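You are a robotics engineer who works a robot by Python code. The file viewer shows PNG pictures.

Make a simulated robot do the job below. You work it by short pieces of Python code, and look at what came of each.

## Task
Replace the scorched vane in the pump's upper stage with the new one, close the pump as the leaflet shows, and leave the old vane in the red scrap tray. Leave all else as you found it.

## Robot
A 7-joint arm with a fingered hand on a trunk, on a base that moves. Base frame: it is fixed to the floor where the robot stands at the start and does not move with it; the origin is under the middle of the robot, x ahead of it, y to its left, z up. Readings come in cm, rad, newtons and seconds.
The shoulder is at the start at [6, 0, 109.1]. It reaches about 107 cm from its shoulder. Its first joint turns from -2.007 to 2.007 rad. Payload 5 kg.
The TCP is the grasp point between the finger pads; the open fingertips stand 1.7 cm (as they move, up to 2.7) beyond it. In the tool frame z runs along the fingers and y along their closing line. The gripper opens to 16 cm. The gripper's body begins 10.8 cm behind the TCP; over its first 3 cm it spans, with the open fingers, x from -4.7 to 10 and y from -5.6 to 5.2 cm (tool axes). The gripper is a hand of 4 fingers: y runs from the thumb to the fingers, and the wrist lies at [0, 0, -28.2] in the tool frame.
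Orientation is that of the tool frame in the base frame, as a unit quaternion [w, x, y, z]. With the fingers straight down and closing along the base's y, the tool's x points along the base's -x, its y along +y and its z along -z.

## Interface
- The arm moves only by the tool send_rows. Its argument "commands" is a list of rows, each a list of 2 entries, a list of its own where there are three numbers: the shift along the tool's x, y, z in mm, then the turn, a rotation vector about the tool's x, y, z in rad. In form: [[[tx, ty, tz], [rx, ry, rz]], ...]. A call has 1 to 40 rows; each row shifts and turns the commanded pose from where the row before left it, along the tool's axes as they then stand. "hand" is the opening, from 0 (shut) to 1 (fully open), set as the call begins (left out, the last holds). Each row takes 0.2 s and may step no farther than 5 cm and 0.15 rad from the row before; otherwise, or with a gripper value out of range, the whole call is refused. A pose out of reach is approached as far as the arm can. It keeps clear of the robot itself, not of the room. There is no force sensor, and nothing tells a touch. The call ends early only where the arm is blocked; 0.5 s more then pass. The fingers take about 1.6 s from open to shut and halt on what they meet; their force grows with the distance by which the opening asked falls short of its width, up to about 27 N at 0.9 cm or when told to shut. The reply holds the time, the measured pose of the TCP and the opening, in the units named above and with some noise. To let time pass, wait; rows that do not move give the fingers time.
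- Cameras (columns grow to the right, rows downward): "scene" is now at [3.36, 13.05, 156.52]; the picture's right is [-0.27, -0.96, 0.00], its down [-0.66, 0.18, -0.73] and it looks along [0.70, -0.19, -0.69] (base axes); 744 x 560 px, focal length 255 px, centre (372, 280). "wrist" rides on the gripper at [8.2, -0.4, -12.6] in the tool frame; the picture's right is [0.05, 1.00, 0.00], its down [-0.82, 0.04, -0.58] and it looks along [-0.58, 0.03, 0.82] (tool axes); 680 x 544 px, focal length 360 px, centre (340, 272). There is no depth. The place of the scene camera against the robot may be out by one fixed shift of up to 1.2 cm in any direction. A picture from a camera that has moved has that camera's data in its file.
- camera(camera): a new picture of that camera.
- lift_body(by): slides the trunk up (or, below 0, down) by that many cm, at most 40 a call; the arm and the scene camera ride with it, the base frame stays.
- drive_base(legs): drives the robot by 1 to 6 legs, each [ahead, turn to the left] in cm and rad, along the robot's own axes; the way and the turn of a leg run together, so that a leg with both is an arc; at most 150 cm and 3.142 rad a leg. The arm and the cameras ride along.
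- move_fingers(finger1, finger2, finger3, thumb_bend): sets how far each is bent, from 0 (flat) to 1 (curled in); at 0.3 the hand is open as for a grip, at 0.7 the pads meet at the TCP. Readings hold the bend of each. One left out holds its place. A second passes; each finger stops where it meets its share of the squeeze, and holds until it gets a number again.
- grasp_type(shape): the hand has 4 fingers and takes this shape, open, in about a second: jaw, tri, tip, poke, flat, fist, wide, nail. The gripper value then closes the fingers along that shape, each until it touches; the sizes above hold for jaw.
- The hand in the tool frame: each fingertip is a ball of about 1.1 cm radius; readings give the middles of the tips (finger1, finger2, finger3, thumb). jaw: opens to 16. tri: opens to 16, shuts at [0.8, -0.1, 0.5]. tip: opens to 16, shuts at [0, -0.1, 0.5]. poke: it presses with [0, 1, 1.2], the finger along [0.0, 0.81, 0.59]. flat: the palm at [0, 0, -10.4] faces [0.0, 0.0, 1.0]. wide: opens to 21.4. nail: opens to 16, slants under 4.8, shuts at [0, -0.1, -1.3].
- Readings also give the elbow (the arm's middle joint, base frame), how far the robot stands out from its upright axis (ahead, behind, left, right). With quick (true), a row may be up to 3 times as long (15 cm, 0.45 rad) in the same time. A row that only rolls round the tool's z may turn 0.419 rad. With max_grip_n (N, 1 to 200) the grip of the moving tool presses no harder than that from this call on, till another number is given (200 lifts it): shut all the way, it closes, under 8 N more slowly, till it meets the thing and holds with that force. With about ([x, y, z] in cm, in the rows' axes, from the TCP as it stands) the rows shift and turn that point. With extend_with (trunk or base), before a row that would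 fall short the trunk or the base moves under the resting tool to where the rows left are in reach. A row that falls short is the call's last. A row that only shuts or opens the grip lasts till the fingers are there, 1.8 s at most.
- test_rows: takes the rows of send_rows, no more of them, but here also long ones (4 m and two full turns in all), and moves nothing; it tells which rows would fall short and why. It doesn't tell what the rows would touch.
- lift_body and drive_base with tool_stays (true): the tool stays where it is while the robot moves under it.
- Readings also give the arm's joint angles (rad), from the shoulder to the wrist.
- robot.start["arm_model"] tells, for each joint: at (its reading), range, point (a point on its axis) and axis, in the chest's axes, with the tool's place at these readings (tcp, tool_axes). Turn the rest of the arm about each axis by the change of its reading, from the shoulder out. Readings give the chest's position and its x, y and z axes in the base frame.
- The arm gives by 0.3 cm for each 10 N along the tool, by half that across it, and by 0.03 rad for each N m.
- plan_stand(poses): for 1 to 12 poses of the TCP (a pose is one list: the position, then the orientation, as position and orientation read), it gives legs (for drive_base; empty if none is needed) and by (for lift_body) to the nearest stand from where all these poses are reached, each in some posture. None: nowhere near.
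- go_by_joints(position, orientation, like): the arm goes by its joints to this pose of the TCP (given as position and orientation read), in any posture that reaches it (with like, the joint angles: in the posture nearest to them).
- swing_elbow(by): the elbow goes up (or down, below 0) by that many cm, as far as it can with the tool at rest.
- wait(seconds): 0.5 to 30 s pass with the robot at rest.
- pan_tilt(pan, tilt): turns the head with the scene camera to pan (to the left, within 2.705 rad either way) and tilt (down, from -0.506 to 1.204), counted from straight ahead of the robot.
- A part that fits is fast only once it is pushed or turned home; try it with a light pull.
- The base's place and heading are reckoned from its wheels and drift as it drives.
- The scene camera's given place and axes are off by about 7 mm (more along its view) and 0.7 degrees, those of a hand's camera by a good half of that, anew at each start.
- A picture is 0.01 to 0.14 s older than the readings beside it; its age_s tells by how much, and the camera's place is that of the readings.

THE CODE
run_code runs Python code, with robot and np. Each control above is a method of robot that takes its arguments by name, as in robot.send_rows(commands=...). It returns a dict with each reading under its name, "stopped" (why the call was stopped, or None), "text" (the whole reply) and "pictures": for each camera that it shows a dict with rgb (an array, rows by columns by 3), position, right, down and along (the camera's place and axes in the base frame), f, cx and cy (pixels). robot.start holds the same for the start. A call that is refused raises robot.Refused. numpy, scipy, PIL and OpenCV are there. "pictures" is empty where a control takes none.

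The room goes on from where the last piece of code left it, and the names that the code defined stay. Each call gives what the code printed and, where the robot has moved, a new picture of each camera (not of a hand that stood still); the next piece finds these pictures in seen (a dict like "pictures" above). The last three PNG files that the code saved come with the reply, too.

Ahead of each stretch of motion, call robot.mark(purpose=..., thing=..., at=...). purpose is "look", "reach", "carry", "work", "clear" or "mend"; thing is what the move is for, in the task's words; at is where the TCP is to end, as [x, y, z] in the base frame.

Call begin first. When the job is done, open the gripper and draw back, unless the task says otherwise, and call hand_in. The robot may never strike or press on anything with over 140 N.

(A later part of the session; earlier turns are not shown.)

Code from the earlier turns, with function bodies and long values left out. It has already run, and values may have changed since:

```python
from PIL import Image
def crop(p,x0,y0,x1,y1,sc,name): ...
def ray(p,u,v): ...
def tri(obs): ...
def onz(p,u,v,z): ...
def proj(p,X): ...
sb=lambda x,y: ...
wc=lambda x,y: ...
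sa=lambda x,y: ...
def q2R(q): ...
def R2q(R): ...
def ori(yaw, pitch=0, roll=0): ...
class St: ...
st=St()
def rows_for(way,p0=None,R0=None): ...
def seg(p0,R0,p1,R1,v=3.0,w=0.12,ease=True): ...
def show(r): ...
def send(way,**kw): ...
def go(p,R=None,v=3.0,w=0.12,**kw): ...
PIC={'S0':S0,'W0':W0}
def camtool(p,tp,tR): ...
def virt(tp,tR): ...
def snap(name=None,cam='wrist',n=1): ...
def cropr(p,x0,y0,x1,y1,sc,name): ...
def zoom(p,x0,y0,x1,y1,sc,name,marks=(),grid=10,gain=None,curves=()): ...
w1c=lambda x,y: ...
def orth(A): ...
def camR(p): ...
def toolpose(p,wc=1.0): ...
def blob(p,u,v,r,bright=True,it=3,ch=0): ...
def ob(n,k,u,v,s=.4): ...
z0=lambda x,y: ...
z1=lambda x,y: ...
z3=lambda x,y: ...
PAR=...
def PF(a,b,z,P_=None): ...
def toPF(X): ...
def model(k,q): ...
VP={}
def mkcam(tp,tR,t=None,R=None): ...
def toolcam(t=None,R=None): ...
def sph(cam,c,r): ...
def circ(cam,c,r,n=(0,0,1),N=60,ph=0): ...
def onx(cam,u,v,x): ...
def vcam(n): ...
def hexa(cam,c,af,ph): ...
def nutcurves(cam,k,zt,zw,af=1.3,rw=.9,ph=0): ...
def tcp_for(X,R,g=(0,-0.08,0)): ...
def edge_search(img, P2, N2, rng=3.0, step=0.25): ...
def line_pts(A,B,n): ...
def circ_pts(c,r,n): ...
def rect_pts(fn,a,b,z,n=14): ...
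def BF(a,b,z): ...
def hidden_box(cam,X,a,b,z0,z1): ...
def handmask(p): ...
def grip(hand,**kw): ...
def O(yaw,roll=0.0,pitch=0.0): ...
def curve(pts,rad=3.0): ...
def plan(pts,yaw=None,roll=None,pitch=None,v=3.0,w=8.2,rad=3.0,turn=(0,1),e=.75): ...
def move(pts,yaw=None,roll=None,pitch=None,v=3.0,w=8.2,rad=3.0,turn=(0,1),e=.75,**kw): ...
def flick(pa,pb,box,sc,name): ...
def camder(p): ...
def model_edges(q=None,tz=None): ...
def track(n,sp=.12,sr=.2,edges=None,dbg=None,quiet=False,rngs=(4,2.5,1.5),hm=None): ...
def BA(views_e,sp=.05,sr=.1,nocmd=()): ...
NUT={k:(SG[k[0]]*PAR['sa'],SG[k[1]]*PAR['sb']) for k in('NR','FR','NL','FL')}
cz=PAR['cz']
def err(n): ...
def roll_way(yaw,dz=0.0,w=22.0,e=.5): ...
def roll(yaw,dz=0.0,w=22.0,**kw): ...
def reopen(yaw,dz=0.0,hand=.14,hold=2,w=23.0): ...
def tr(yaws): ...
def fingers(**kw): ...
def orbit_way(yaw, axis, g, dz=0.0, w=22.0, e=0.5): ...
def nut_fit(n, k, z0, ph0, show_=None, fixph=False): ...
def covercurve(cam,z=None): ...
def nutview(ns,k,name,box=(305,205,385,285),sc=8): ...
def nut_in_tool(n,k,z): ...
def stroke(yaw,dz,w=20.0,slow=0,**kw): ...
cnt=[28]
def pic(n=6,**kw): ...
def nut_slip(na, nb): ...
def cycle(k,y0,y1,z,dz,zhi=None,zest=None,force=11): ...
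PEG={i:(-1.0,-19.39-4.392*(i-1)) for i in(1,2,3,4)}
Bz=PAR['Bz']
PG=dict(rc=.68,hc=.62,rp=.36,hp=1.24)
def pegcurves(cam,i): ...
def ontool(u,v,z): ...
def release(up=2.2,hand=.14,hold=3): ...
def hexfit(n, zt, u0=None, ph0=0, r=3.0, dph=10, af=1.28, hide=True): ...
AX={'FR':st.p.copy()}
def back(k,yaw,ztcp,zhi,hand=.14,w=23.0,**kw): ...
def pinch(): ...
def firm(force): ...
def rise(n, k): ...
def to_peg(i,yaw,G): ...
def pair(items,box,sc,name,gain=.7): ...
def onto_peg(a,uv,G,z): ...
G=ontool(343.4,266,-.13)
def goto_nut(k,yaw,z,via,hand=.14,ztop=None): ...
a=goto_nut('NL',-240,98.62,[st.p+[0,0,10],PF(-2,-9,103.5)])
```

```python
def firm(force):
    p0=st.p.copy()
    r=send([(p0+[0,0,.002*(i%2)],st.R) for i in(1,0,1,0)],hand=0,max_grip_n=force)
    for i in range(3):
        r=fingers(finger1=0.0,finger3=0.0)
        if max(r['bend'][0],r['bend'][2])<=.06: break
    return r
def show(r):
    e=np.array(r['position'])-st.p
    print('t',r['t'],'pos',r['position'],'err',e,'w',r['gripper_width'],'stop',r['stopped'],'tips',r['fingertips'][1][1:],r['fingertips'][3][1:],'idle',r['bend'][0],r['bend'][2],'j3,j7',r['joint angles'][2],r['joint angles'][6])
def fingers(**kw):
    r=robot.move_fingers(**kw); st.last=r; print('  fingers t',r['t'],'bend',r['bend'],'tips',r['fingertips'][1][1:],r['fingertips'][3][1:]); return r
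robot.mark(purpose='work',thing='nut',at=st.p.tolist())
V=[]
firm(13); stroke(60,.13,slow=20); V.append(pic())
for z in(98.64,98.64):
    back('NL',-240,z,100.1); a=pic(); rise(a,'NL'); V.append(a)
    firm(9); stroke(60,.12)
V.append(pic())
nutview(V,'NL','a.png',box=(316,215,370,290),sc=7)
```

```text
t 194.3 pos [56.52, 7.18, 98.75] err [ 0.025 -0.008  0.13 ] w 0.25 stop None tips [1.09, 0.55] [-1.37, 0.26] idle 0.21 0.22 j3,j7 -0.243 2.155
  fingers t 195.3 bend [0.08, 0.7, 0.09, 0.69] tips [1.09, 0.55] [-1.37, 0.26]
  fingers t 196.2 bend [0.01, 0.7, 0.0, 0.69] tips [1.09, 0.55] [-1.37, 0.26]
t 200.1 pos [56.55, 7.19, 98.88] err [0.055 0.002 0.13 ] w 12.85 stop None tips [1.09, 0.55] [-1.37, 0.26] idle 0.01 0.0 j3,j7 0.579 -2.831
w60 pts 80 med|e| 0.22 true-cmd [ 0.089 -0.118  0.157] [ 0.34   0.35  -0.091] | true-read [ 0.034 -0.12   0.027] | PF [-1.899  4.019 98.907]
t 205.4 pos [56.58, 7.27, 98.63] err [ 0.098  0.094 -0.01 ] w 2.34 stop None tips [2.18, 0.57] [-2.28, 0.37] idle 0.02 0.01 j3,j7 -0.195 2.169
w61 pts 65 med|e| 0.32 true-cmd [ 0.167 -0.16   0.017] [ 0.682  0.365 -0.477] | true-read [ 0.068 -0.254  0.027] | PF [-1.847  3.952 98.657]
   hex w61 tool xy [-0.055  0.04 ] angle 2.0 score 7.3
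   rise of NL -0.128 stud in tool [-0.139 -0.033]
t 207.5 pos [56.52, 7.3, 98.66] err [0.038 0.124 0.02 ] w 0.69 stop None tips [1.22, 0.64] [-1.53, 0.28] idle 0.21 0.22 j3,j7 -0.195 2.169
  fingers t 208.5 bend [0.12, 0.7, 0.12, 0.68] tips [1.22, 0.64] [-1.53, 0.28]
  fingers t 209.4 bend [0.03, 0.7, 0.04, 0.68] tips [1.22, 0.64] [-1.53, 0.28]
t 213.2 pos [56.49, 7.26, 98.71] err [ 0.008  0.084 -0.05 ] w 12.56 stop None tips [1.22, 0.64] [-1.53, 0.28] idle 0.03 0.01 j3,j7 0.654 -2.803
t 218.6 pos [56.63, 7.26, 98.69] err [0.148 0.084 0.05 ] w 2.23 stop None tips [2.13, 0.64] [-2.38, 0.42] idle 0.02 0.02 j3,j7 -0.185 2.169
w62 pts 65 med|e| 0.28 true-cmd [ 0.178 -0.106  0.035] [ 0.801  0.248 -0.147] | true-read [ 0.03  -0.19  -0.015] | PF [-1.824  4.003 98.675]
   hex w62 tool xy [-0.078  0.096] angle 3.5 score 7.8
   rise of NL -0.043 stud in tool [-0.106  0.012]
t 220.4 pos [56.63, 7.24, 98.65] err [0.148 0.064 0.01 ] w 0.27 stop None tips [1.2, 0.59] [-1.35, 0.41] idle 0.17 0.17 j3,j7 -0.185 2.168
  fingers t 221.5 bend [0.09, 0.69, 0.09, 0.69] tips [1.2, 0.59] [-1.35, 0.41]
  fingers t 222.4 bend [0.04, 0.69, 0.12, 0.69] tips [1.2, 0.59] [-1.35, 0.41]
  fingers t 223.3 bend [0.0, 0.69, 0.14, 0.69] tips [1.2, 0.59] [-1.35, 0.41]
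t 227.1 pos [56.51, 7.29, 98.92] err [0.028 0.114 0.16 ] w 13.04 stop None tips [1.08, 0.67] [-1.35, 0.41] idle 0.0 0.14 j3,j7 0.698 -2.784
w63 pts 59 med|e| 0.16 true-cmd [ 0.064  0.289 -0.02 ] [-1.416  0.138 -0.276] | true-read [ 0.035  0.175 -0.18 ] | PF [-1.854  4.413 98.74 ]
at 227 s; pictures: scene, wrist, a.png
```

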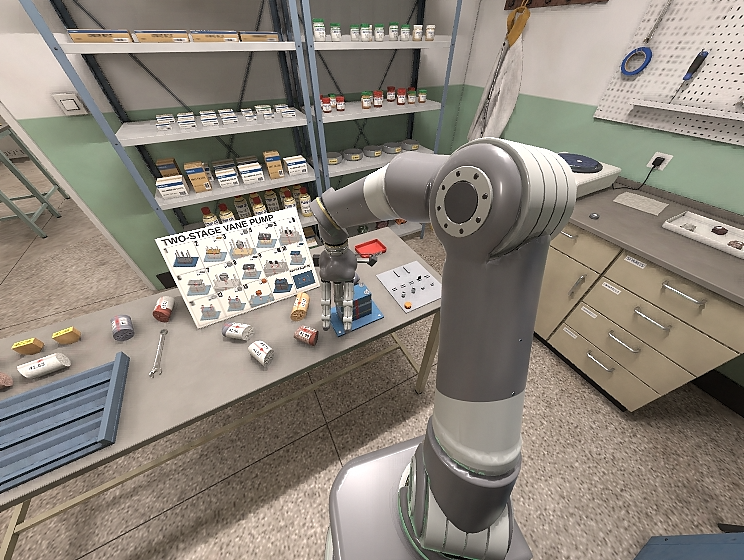

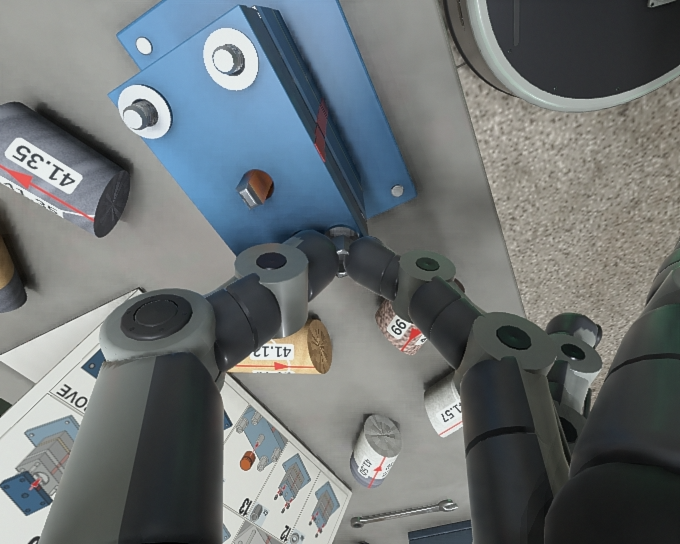

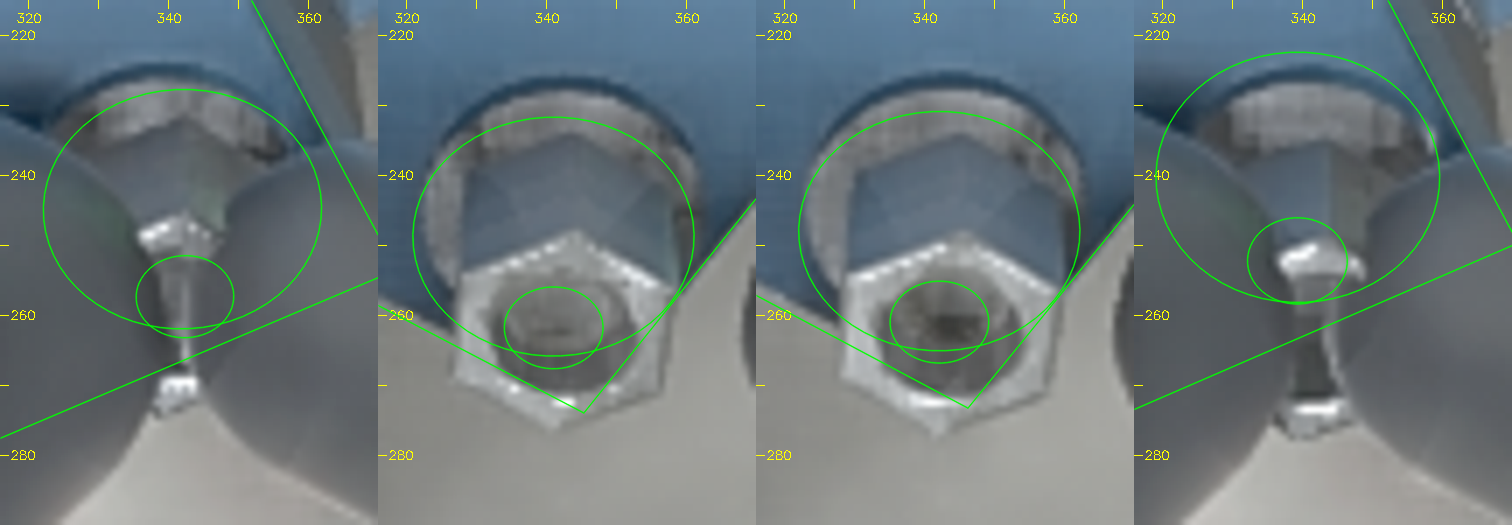

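```python
USECOVER=[False]
def model_edges(q=None,tz=None):
    q=q or PAR
    pf=lambda a,b,z:PF(a,b,z,q); bf=lambda a,b,z:PF(a,b,z,dict(px=q['Bx'],py=q['By'],yaw=q['yaw']))
    L=[rect_pts(pf,q['pa'],q['pb'],q['pz'],14)]+[circ_pts(pf(a*q['ba'],b*q['bb'],q['bz']),q['br'],10) for a in(-1,1) for b in(-1,1)]
    L.append(rect_pts(bf,q['Ba'],q['Bb'],q['Bz'],16))
    return np.vstack([l[0] for l in L]),np.vstack([l[1] for l in L])
for n in('w59','w61','w62','w63'): track(n,sp=.07,sr=.12)
def pic(n=6,**kw):
    cnt[0]+=1; nm='w%d'%cnt[0]; snap(nm,n=n); kw.setdefault('sp',.07); kw.setdefault('sr',.13); track(nm,**kw); return nm
def pinch(): return fingers(finger1=0.0,finger3=0.0,finger2=.73,thumb_bend=.71)
V=[]
for z in(98.64,98.66):
    back('NL',-240,z,100.1,max_grip_n=10); a=pic(); rise(a,'NL'); V.append(a)
    pinch(); stroke(60,.1); V.append(pic())
nutview(V,'NL','a.png',box=(316,215,370,290),sc=7)
```

```text
w59 pts 28 med|e| 0.18 true-cmd [ 0.141 -0.014  0.096] [-0.178  0.017 -0.164] | true-read [-0.004 -0.206  0.046] | PF [-1.826  4.109 98.716]
w61 pts 29 med|e| 0.19 true-cmd [ 0.123 -0.025  0.047] [ 0.081  0.152 -0.433] | true-read [ 0.025 -0.118  0.057] | PF [-1.861  4.094 98.687]
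w62 pts 28 med|e| 0.14 true-cmd [0.133 0.038 0.085] [ 0.119  0.021 -0.134] | true-read [-0.015 -0.046  0.035] | PF [-1.838  4.152 98.725]
w63 pts 38 med|e| 0.22 true-cmd [ 0.056 -0.042  0.063] [-0.056  0.052 -0.046] | true-read [ 0.028 -0.155 -0.097] | PF [-1.93   4.091 98.823]
t 232.4 pos [56.51, 7.24, 98.67] err [0.028 0.064 0.03 ] w 2.2 stop None tips [2.19, 0.68] [-2.4, 0.49] idle 0.0 0.02 j3,j7 -0.113 2.183
w64 pts 28 med|e| 0.17 true-cmd [ 0.104 -0.017  0.113] [ 0.134  0.145 -0.03 ] | true-read [ 0.076 -0.08   0.083] | PF [-1.878  4.106 98.753]
   hex w64 tool xy [-0.224  0.045] angle 4.9 score 7.5
   rise of NL 0.357 stud in tool [0.008 0.015]
  fingers t 233.7 bend [0.0, 0.69, 0.0, 0.7] tips [1.29, 0.4] [-1.22, 0.47]
t 237.5 pos [56.61, 7.18, 98.83] err [0.128 0.004 0.09 ] w 13.03 stop None tips [1.34, 0.57] [-1.1, 0.5] idle 0.0 0.0 j3,j7 0.724 -2.766
w65 pts 39 med|e| 0.26 true-cmd [ 0.249 -0.093  0.105] [-0.188 -0.184 -0.338] | true-read [ 0.12  -0.097  0.015] | PF [-1.753  4.001 98.845]
t 242.1 pos [56.53, 7.21, 98.75] err [0.048 0.034 0.09 ] w 2.38 stop None tips [2.15, 0.63] [-2.42, 0.39] idle 0.01 0.01 j3,j7 -0.091 2.197
w66 pts 29 med|e| 0.16 true-cmd [ 0.109 -0.037  0.167] [ 0.102  0.061 -0.199] | true-read [ 0.06  -0.071  0.077] | PF [-1.878  4.085 98.827]
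   hex w66 tool xy [-0.262  0.012] angle 2.9 score 7.3
   rise of NL 0.390 stud in tool [-0.01   0.005]
  fingers t 243.4 bend [0.0, 0.67, 0.0, 0.69] tips [1.74, 0.61] [-1.55, 0.43]
t 247.2 pos [56.74, 7.16, 98.94] err [ 0.258 -0.016  0.18 ] w 12.88 stop None tips [1.81, 0.6] [-1.42, 0.4] idle 0.0 0.0 j3,j7 0.784 -2.751
w67 pts 39 med|e| 0.31 true-cmd [ 0.235 -0.105  0.151] [-0.042 -0.054 -0.362] | true-read [-0.023 -0.089 -0.029] | PF [-1.769  3.992 98.911]
at 247 s; pictures: scene, wrist, a.png
```

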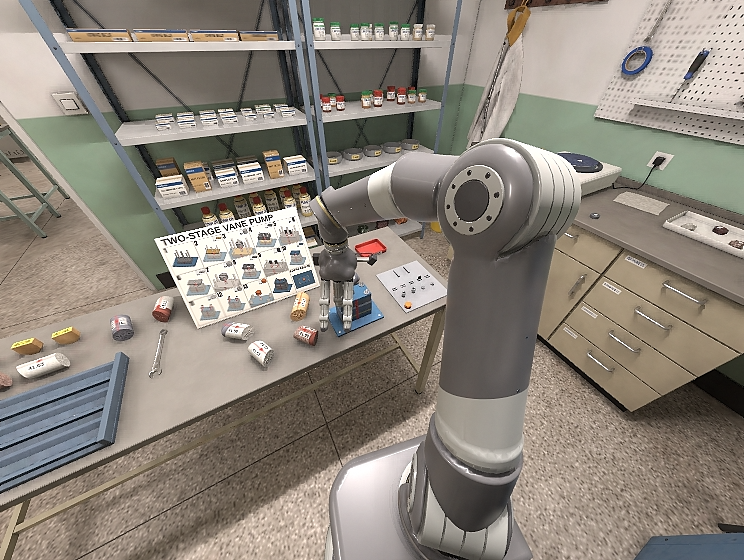

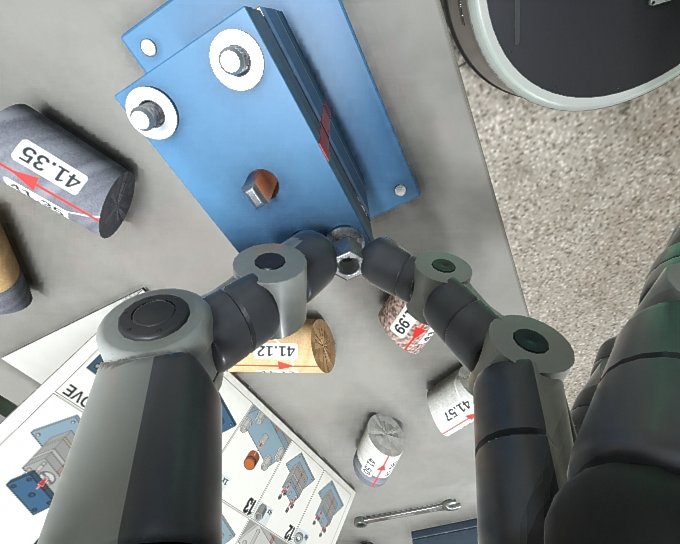

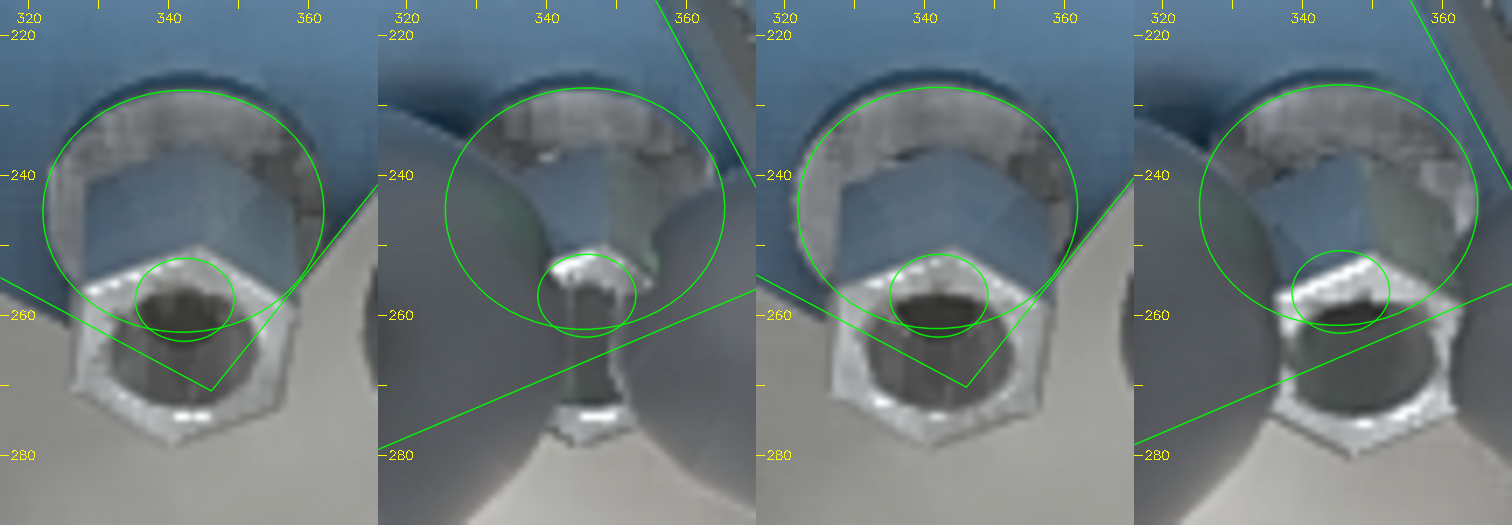

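```python
robot.mark(purpose='carry',thing='nut',at=PF(*PEG[3],88.5).tolist())
r=grip(0,max_grip_n=9); b=pic()
r=send([(st.p+[0,0,h],st.R) for h in(.15,.35,.6)]); c=pic()
nutview([b,c],'NL','a.png',box=(312,215,380,290),sc=9)
```

```text
t 248.1 pos [56.57, 7.22, 99.01] err [0.088 0.044 0.25 ] w 1.03 stop None tips [1.53, 0.5] [-1.42, 0.43] idle 0.14 0.13 j3,j7 0.784 -2.747
w68 pts 39 med|e| 0.33 true-cmd [ 0.137 -0.064  0.156] [-0.029 -0.005 -0.394] | true-read [ 0.048 -0.108 -0.094] | PF [-1.856  4.053 98.916]
t 249.1 pos [56.55, 7.24, 99.48] err [0.068 0.064 0.12 ] w 1.1 stop None tips [1.7, 0.5] [-1.38, 0.43] idle 0.28 0.24 j3,j7 0.787 -2.758
w69 pts 39 med|e| 0.24 true-cmd [0.083 0.008 0.153] [-0.112  0.094 -0.45 ] | true-read [ 0.014 -0.056  0.033] | PF [-1.894  4.134 99.513]
at 249 s; pictures: scene, wrist, a.png
```

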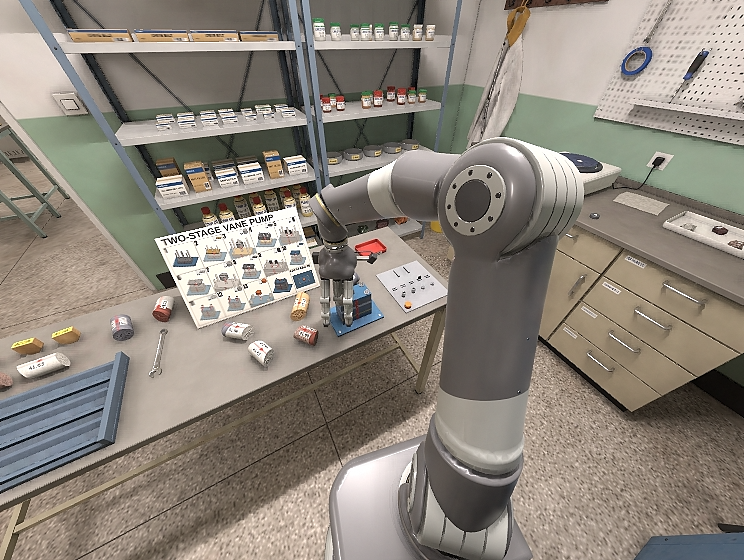

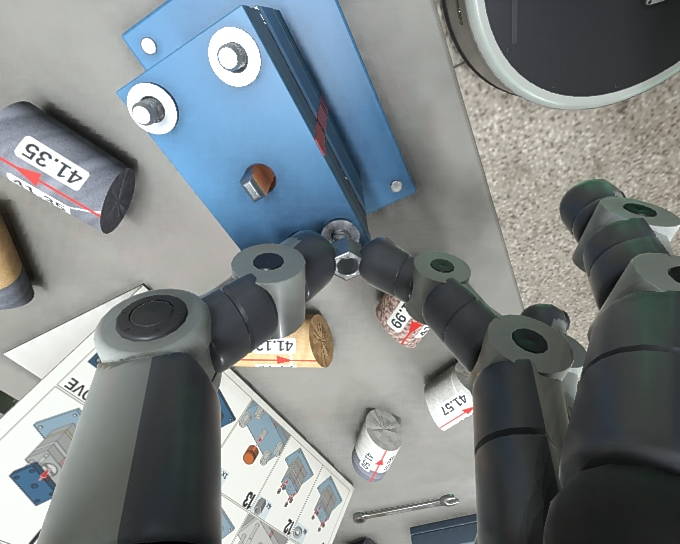

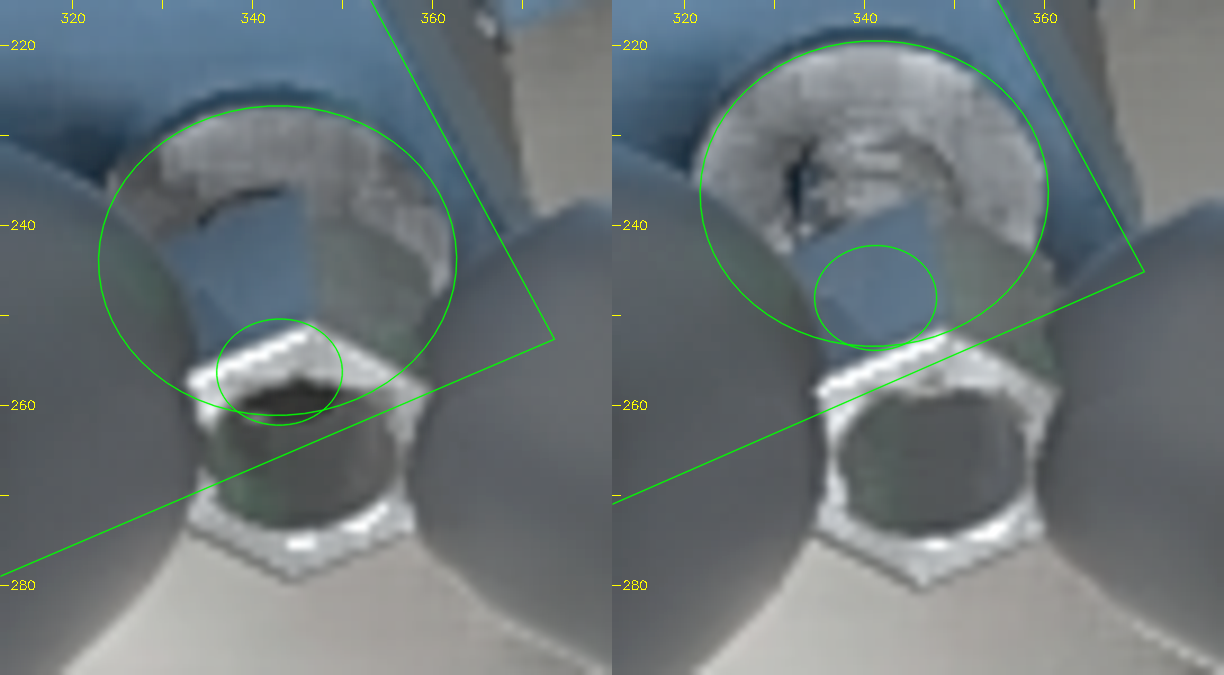

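```python
G=ontool(346,266,-.03); G[2]=0; print(G)
a=to_peg(3,-60,G)
```

```text
[-0.052  0.167  0.   ]
t 253.8 pos [64.0, -24.34, 90.82] err [-0.08  -0.055  0.12 ] w 1.1 stop None tips [1.7, 0.5] [-1.38, 0.43] idle 0.28 0.24 j3,j7 0.262 -1.326
w70 pts 26 med|e| 0.08 true-cmd [-0.163 -0.006  0.177] [ 0.005 -0.009 -0.246] | true-read [-0.083  0.049  0.057] | PF [ -1.331 -28.183  90.877]
model pin top [347.412 233.525] collar top [347.179 227.873]
at 254 s; pictures: scene, wrist, a.png
```

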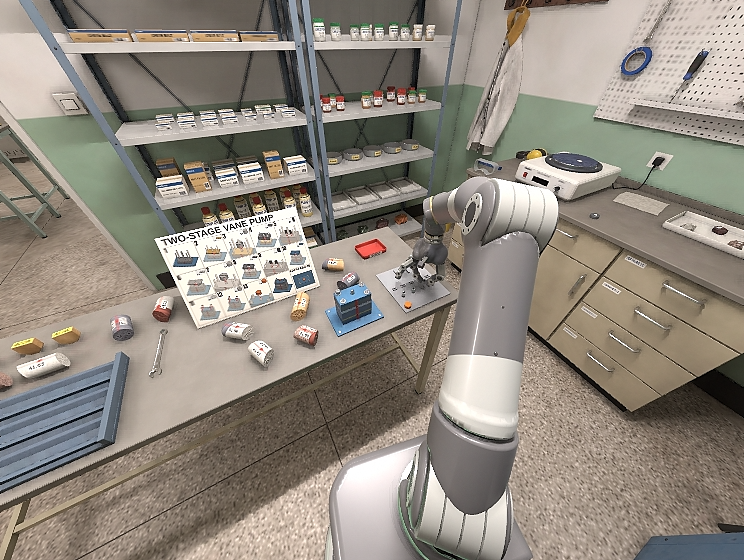

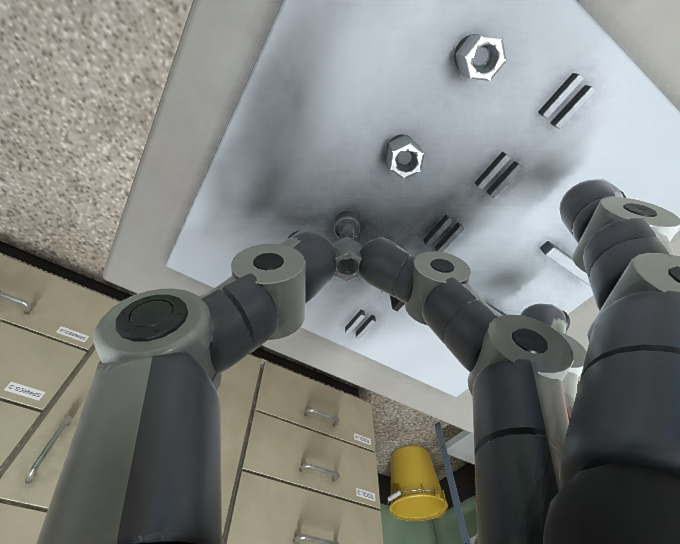

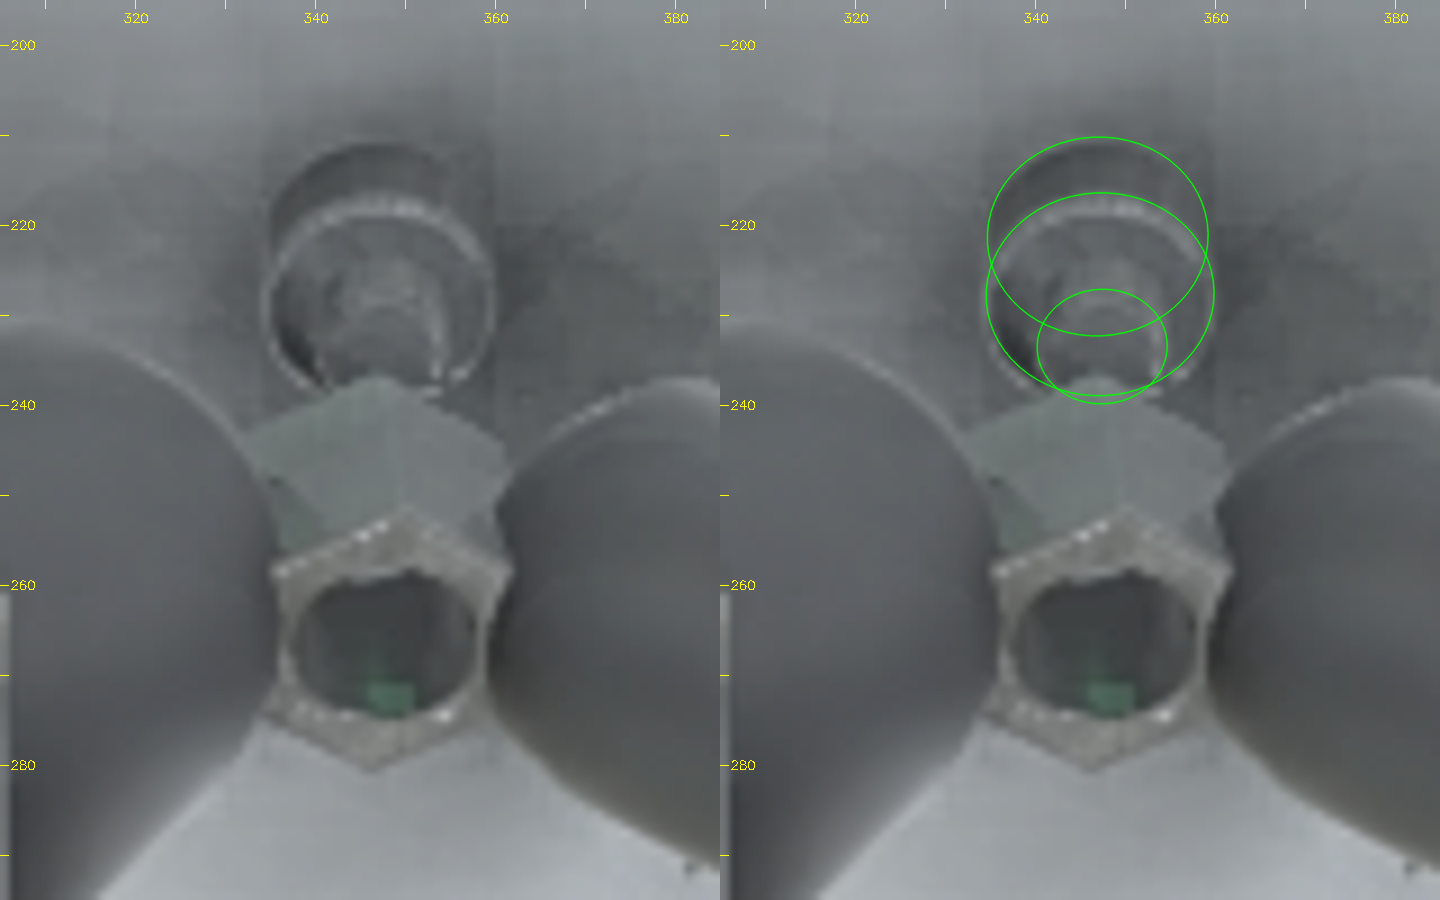

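```python
G=ontool(346.4,266.2,-.03); G[2]=0
b=onto_peg(a,(347.1,234.0),G,88.42)
```

```text
peg [-0.183  0.278  2.95 ] nut [-0.061  0.184  0.   ] shift [ 0.152 -0.027  0.   ]
t 255.3 pos [64.08, -24.4, 88.63] err [-0.152 -0.088  0.21 ] w 1.14 stop None tips [1.7, 0.5] [-1.38, 0.43] idle 0.28 0.24 j3,j7 0.257 -1.306
w71 pts 23 med|e| 0.06 true-cmd [-0.125  0.017  0.24 ] [-0.023 -0.107 -0.183] | true-read [0.027 0.105 0.03 ] | PF [ -1.146 -28.227  88.66 ]
at 255 s; pictures: scene, wrist, a.png
```

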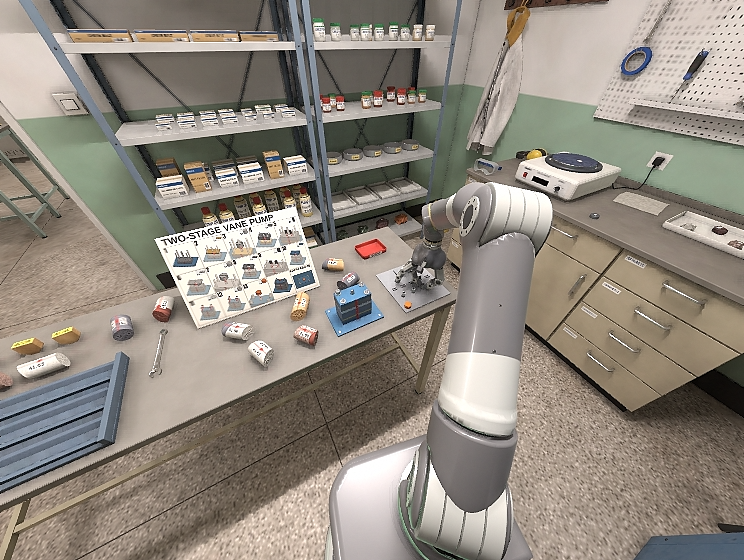

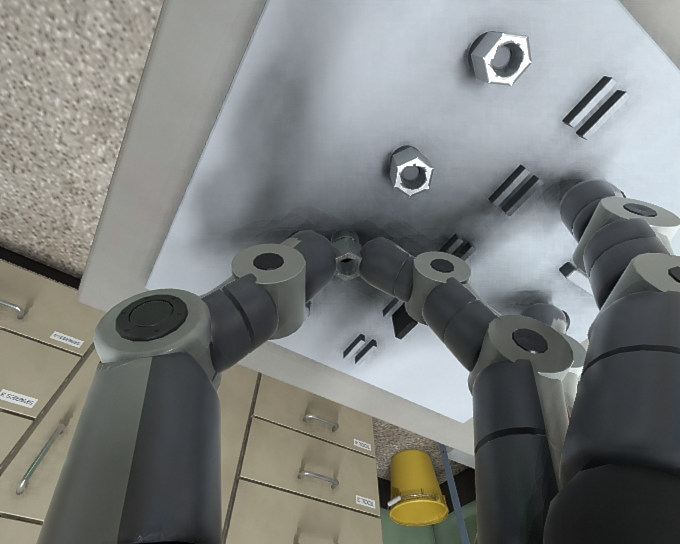

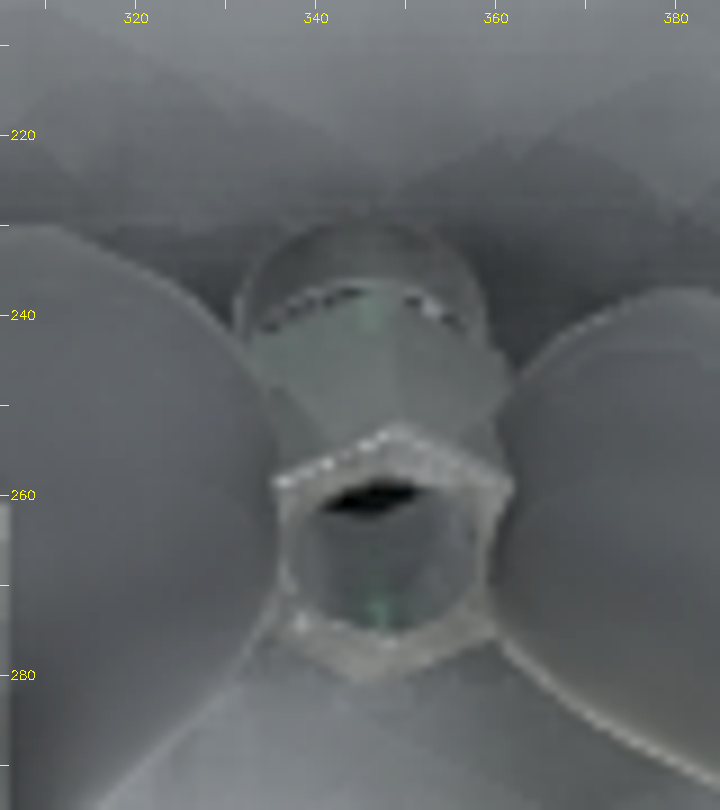

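```python
st.p[2]+=.12
robot.mark(purpose='clear',thing='nut',at=(st.p+[0,0,2.2]).tolist())
release(); a=pic(6); zoom(PIC[a],300,190,390,280,7,'b.png',gain=.7)
a=goto_nut('FL',-240,98.63,[st.p+[0,0,10],PF(1,-12,103.5)])
```

```text
t 257.7 pos [63.98, -24.47, 90.7] err [-0.252 -0.158 -0.04 ] w 2.17 stop None tips [2.13, 0.7] [-2.29, 0.41] idle 0.02 0.01 j3,j7 0.258 -1.328
w72 pts 30 med|e| 0.16 true-cmd [-0.166  0.002  0.067] [-0.098 -0.148 -0.144] | true-read [0.086 0.16  0.107] | PF [ -1.19  -28.233  90.807]
t 263.5 pos [60.32, 8.13, 100.21] err [ 0.07   0.131 -0.09 ] w 2.17 stop None tips [2.13, 0.7] [-2.29, 0.41] idle 0.02 0.01 j3,j7 -0.197 2.138
w73 pts 39 med|e| 0.23 true-cmd [0.169 0.006 0.035] [-0.107 -0.045 -0.276] | true-read [ 0.099 -0.125  0.125] | PF [  2.047   4.125 100.335]
   hex w73 tool xy [-0.06   0.167] angle -4.2 score 8.5
   shift [-0.127 -0.034  0.   ]
t 264.6 pos [60.12, 8.12, 98.77] err [-0.029  0.148  0.14 ] w 2.19 stop None tips [2.13, 0.7] [-2.29, 0.41] idle 0.02 0.01 j3,j7 -0.195 2.15
w74 pts 37 med|e| 0.23 true-cmd [ 0.045 -0.002  0.051] [-0.078 -0.031 -0.208] | true-read [ 0.074 -0.151 -0.089] | PF [ 1.819  4.138 98.681]
   hex w74 tool xy [ 0.072 -0.011] angle -3.3 score 8.6
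at 265 s; pictures: scene, wrist, b.png, a.png
```

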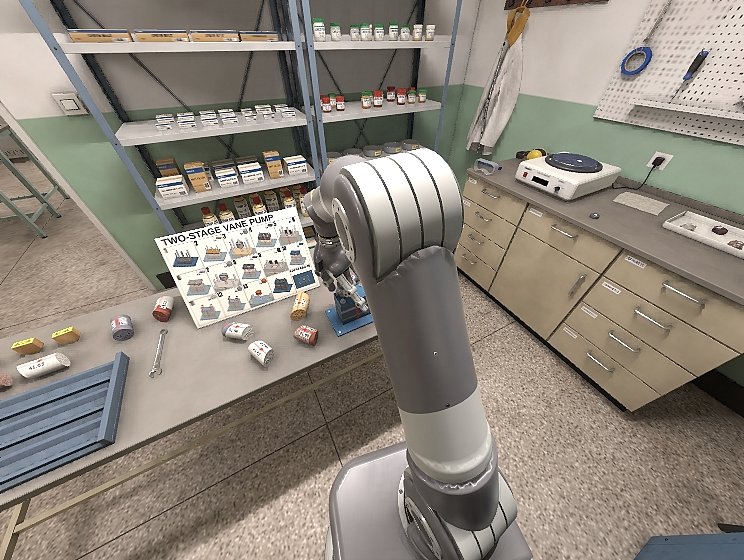

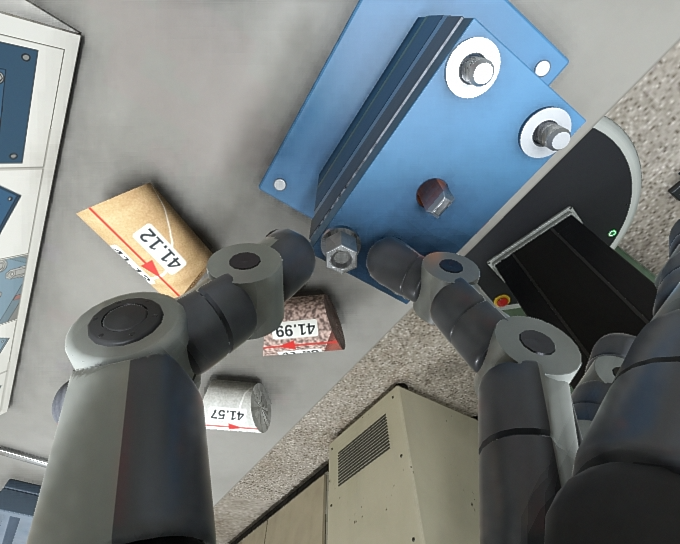

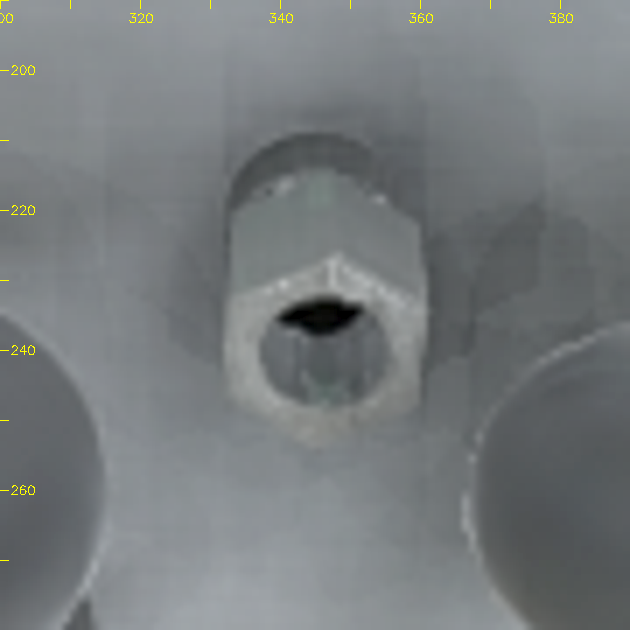

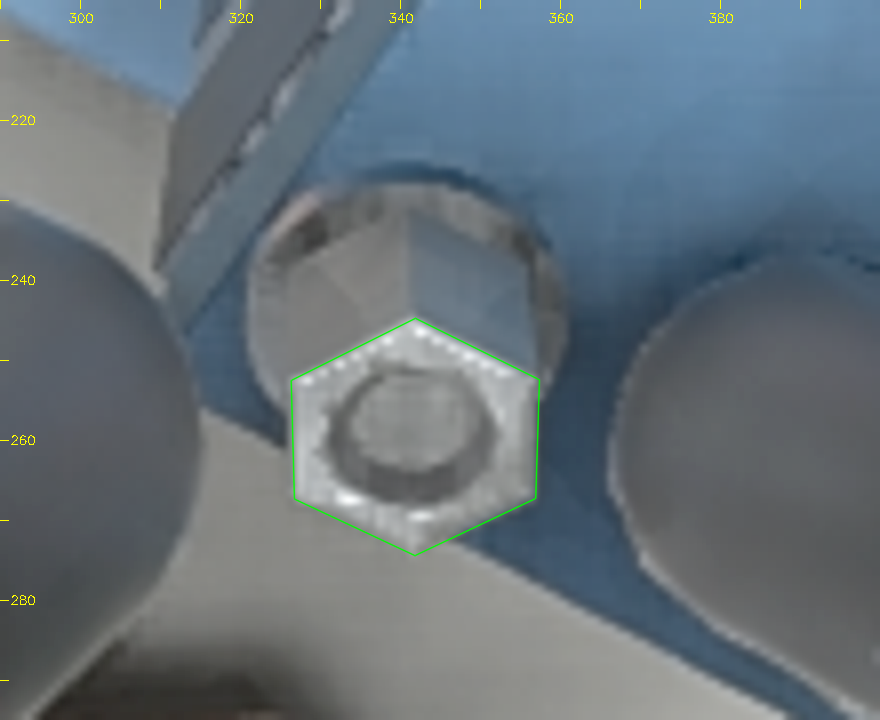

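```python
robot.mark(purpose='work',thing='nut',at=st.p.tolist())
send([(np.r_[AX['FL'][:2],98.61],st.R)],max_grip_n=12)
V=[]
pinch(); stroke(60,.1,slow=20)
back('FL',-240,98.62,100.1,max_grip_n=10); a=pic(); h=rise(a,'FL'); V.append(a)
if h>.07:
    for i,z in enumerate((98.63,98.66)):
        pinch(); stroke(60,.1)
        back('FL',-240,z,100.1); a=pic(); h=rise(a,'FL'); V.append(a)
    pinch(); stroke(60,.12); V.append(pic())
nutview(V,'FL','a.png',box=(316,215,370,290),sc=7)
```

```text
t 265.2 pos [60.24, 8.08, 98.66] err [0.035 0.116 0.05 ] w 2.35 stop None tips [2.24, 0.59] [-2.29, 0.41] idle 0.02 0.01 j3,j7 -0.195 2.15
  fingers t 266.5 bend [0.0, 0.68, 0.03, 0.7] tips [1.68, 0.49] [-1.54, 0.45]
t 270.6 pos [60.48, 7.85, 98.75] err [ 0.275 -0.114  0.04 ] w 13.29 stop None tips [1.6, 0.63] [-1.37, 0.42] idle 0.0 0.03 j3,j7 0.724 -2.758
t 275.2 pos [60.19, 7.99, 98.62] err [-0.015  0.026  0.   ] w 2.25 stop None tips [2.1, 0.65] [-2.36, 0.38] idle 0.01 0.01 j3,j7 -0.194 2.143
w75 pts 38 med|e| 0.32 true-cmd [ 0.036 -0.122 -0.012] [-0.011  0.237 -0.122] | true-read [ 0.051 -0.147 -0.012] | PF [ 1.839  4.004 98.608]
   hex w75 tool xy [-0.039 -0.052] angle -7.0 score 8.2
   rise of FL -0.020 stud in tool [-0.052 -0.086]
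at 275 s; pictures: scene, wrist, a.png
```

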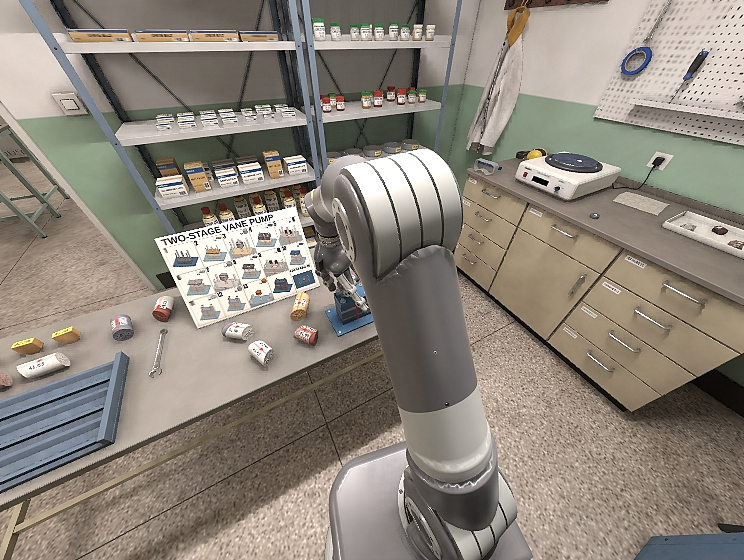

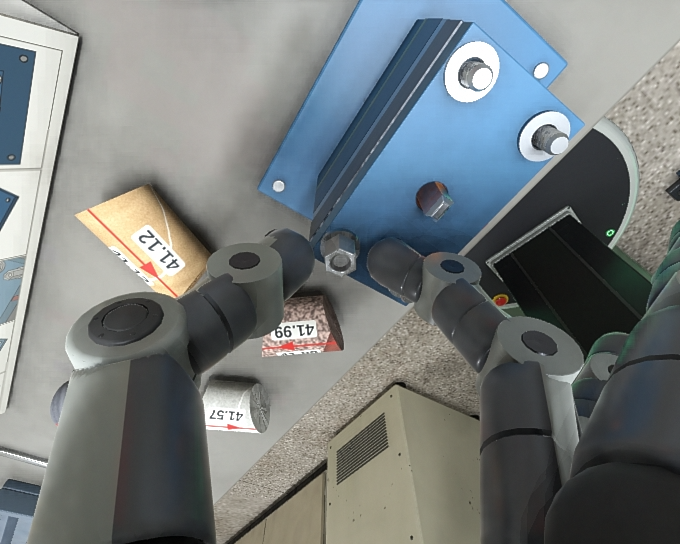

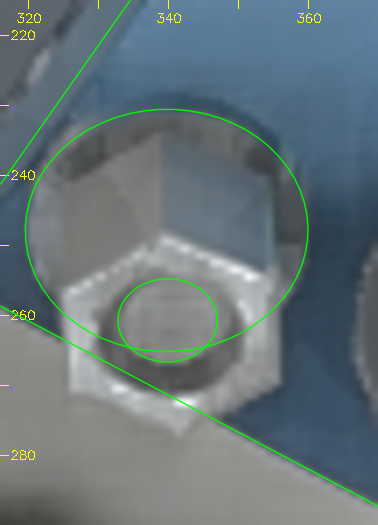

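```python
V=[]
firm(16); stroke(60,.1,slow=20)
back('FL',-240,98.62,100.1,max_grip_n=10); a=pic(); h=rise(a,'FL'); V.append(a)
if h>.04:
    for i,z in enumerate((98.63,98.66)):
        pinch(); stroke(60,.1)
        back('FL',-240,z,100.1); a=pic(); h=rise(a,'FL'); V.append(a)
    pinch(); stroke(60,.12); V.append(pic())
nutview(V,'FL','a.png',box=(316,215,370,290),sc=7)
```

```text
t 277.2 pos [60.19, 7.94, 98.73] err [-0.015 -0.024  0.11 ] w 0.25 stop None tips [1.14, 0.55] [-1.19, 0.28] idle 0.15 0.14 j3,j7 -0.195 2.149
  fingers t 278.2 bend [0.0, 0.7, 0.12, 0.7] tips [1.14, 0.55] [-1.19, 0.28]
  fingers t 279.1 bend [0.01, 0.7, 0.13, 0.7] tips [1.14, 0.55] [-1.19, 0.28]
  fingers t 280.0 bend [0.03, 0.7, 0.13, 0.7] tips [1.14, 0.55] [-1.19, 0.28]
t 283.9 pos [59.91, 7.63, 99.59] err [-0.295 -0.334  0.87 ] w 12.58 stop None tips [0.72, 0.45] [-0.85, 0.03] idle 0.0 0.13 j3,j7 0.761 -2.749
t 289.3 pos [60.32, 7.93, 98.6] err [ 0.115 -0.034 -0.02 ] w 2.38 stop None tips [2.21, 0.61] [-2.54, 0.4] idle 0.0 0.01 j3,j7 -0.134 2.178
w76 pts 38 med|e| 0.29 true-cmd [ 0.128 -0.087  0.076] [-0.142  0.006 -0.591] | true-read [ 0.013 -0.053  0.096] | PF [ 1.936  4.019 98.696]
   hex w76 tool xy [-0.135  0.028] angle -0.3 score 8.3
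   rise of FL 0.071 stud in tool [-0.088  0.006]
  fingers t 290.6 bend [0.0, 0.68, 0.01, 0.69] tips [1.56, 0.54] [-1.57, 0.51]
t 294.4 pos [60.43, 7.93, 98.8] err [ 0.225 -0.034  0.08 ] w 13.27 stop None tips [1.72, 0.57] [-1.42, 0.41] idle 0.0 0.01 j3,j7 0.806 -2.724
t 298.8 pos [60.17, 8.0, 98.78] err [-0.035  0.036  0.15 ] w 2.47 stop None tips [2.25, 0.58] [-2.37, 0.37] idle 0.0 0.01 j3,j7 -0.096 2.176
w77 pts 38 med|e| 0.27 true-cmd [ 0.022 -0.058  0.117] [ 0.203  0.128 -0.339] | true-read [ 0.057 -0.093 -0.033] | PF [ 1.838  4.07  98.747]
   hex w77 tool xy [-0.12  -0.025] angle 3.7 score 7.8
   rise of FL 0.193 stud in tool [ 0.006 -0.054]
  fingers t 300.1 bend [0.0, 0.67, 0.0, 0.69] tips [1.61, 0.65] [-1.47, 0.48]
t 303.9 pos [60.49, 7.83, 98.84] err [ 0.285 -0.134  0.11 ] w 13.16 stop None tips [1.72, 0.61] [-1.53, 0.47] idle 0.0 0.0 j3,j7 0.829 -2.71
t 308.5 pos [60.15, 8.11, 98.77] err [-0.055  0.146  0.11 ] w 2.31 stop None tips [2.13, 0.59] [-2.38, 0.41] idle 0.01 0.02 j3,j7 -0.072 2.194
w78 pts 38 med|e| 0.28 true-cmd [0.033 0.006 0.09 ] [ 0.095  0.189 -0.594] | true-read [ 0.088 -0.139 -0.02 ] | PF [ 1.863  4.13  98.75 ]
   hex w78 tool xy [-0.156  0.025] angle 5.1 score 8.0
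   rise of FL 0.310 stud in tool [ 0.046 -0.003]
  fingers t 309.8 bend [0.0, 0.67, 0.0, 0.69] tips [1.59, 0.49] [-1.51, 0.53]
t 313.6 pos [60.49, 7.89, 98.91] err [ 0.285 -0.074  0.13 ] w 13.01 stop None tips [1.66, 0.5] [-1.46, 0.38] idle 0.0 0.0 j3,j7 0.845 -2.702
w79 pts 29 med|e| 0.13 true-cmd [ 0.243 -0.122  0.164] [-0.235 -0.082 -0.769] | true-read [-0.042 -0.047  0.034] | PF [ 2.041  3.96  98.944]
at 314 s; pictures: scene, wrist, a.png
```

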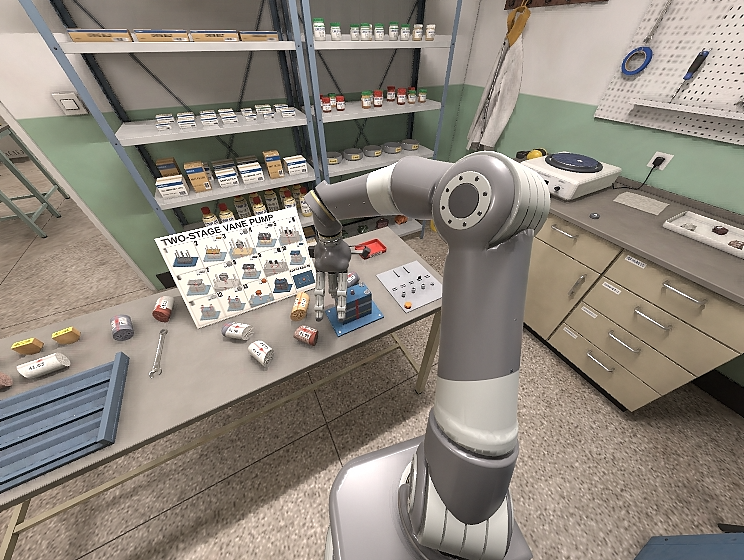

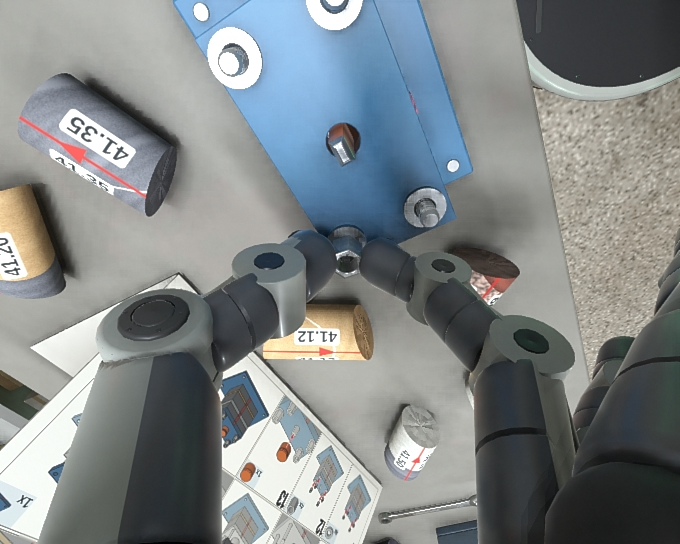

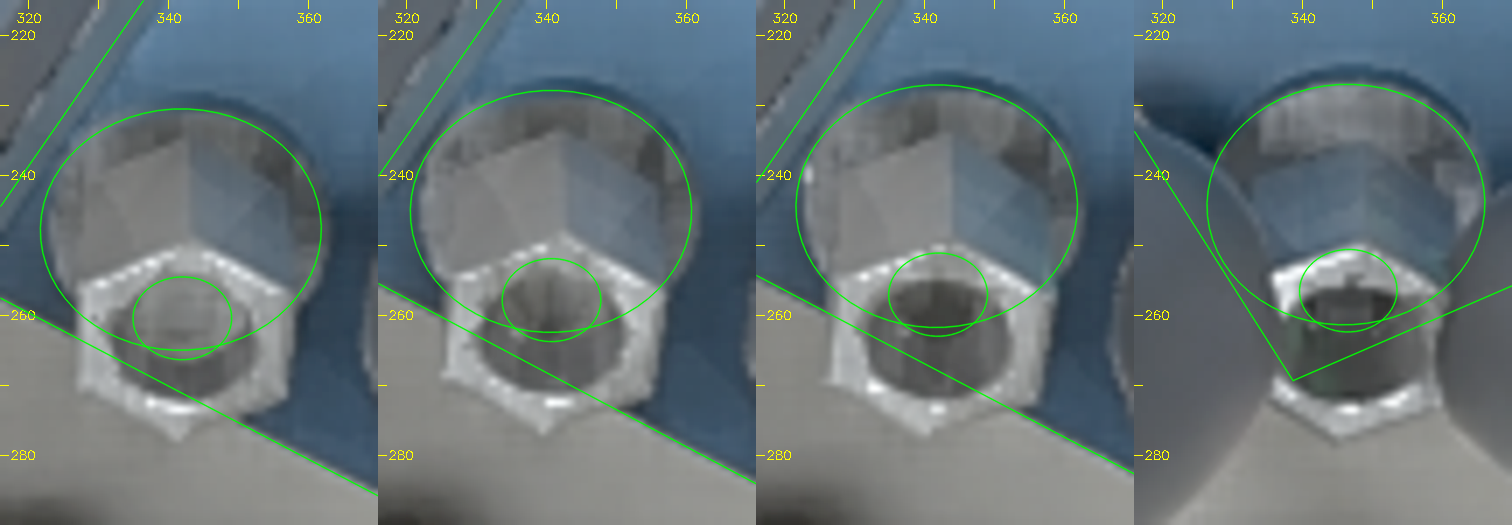

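```python
robot.mark(purpose='carry',thing='nut',at=PF(*PEG[4],88.5).tolist())
r=grip(0,max_grip_n=8); b=pic()
r=send([(st.p+[0,0,h],st.R) for h in(.15,.35)]); c=pic()
nutview([b,c],'FL','a.png',box=(312,215,380,290),sc=9)
```

```text
t 314.5 pos [60.37, 7.98, 99.05] err [0.165 0.016 0.27 ] w 0.95 stop None tips [1.69, 0.59] [-1.45, 0.42] idle 0.12 0.13 j3,j7 0.845 -2.7
w80 pts 29 med|e| 0.17 true-cmd [ 0.178 -0.116  0.206] [-0.183 -0.139 -0.71 ] | true-read [ 0.013 -0.132 -0.064] | PF [ 1.979  3.98  98.986]
t 315.3 pos [60.43, 7.86, 99.07] err [ 0.225 -0.104 -0.06 ] w 0.94 stop None tips [1.6, 0.65] [-1.45, 0.42] idle 0.18 0.26 j3,j7 0.845 -2.704
w81 pts 29 med|e| 0.09 true-cmd [ 0.155 -0.118 -0.046] [-0.183 -0.082 -0.717] | true-read [-0.07  -0.014  0.014] | PF [ 1.956  3.982 99.084]
at 315 s; pictures: scene, wrist, a.png
```

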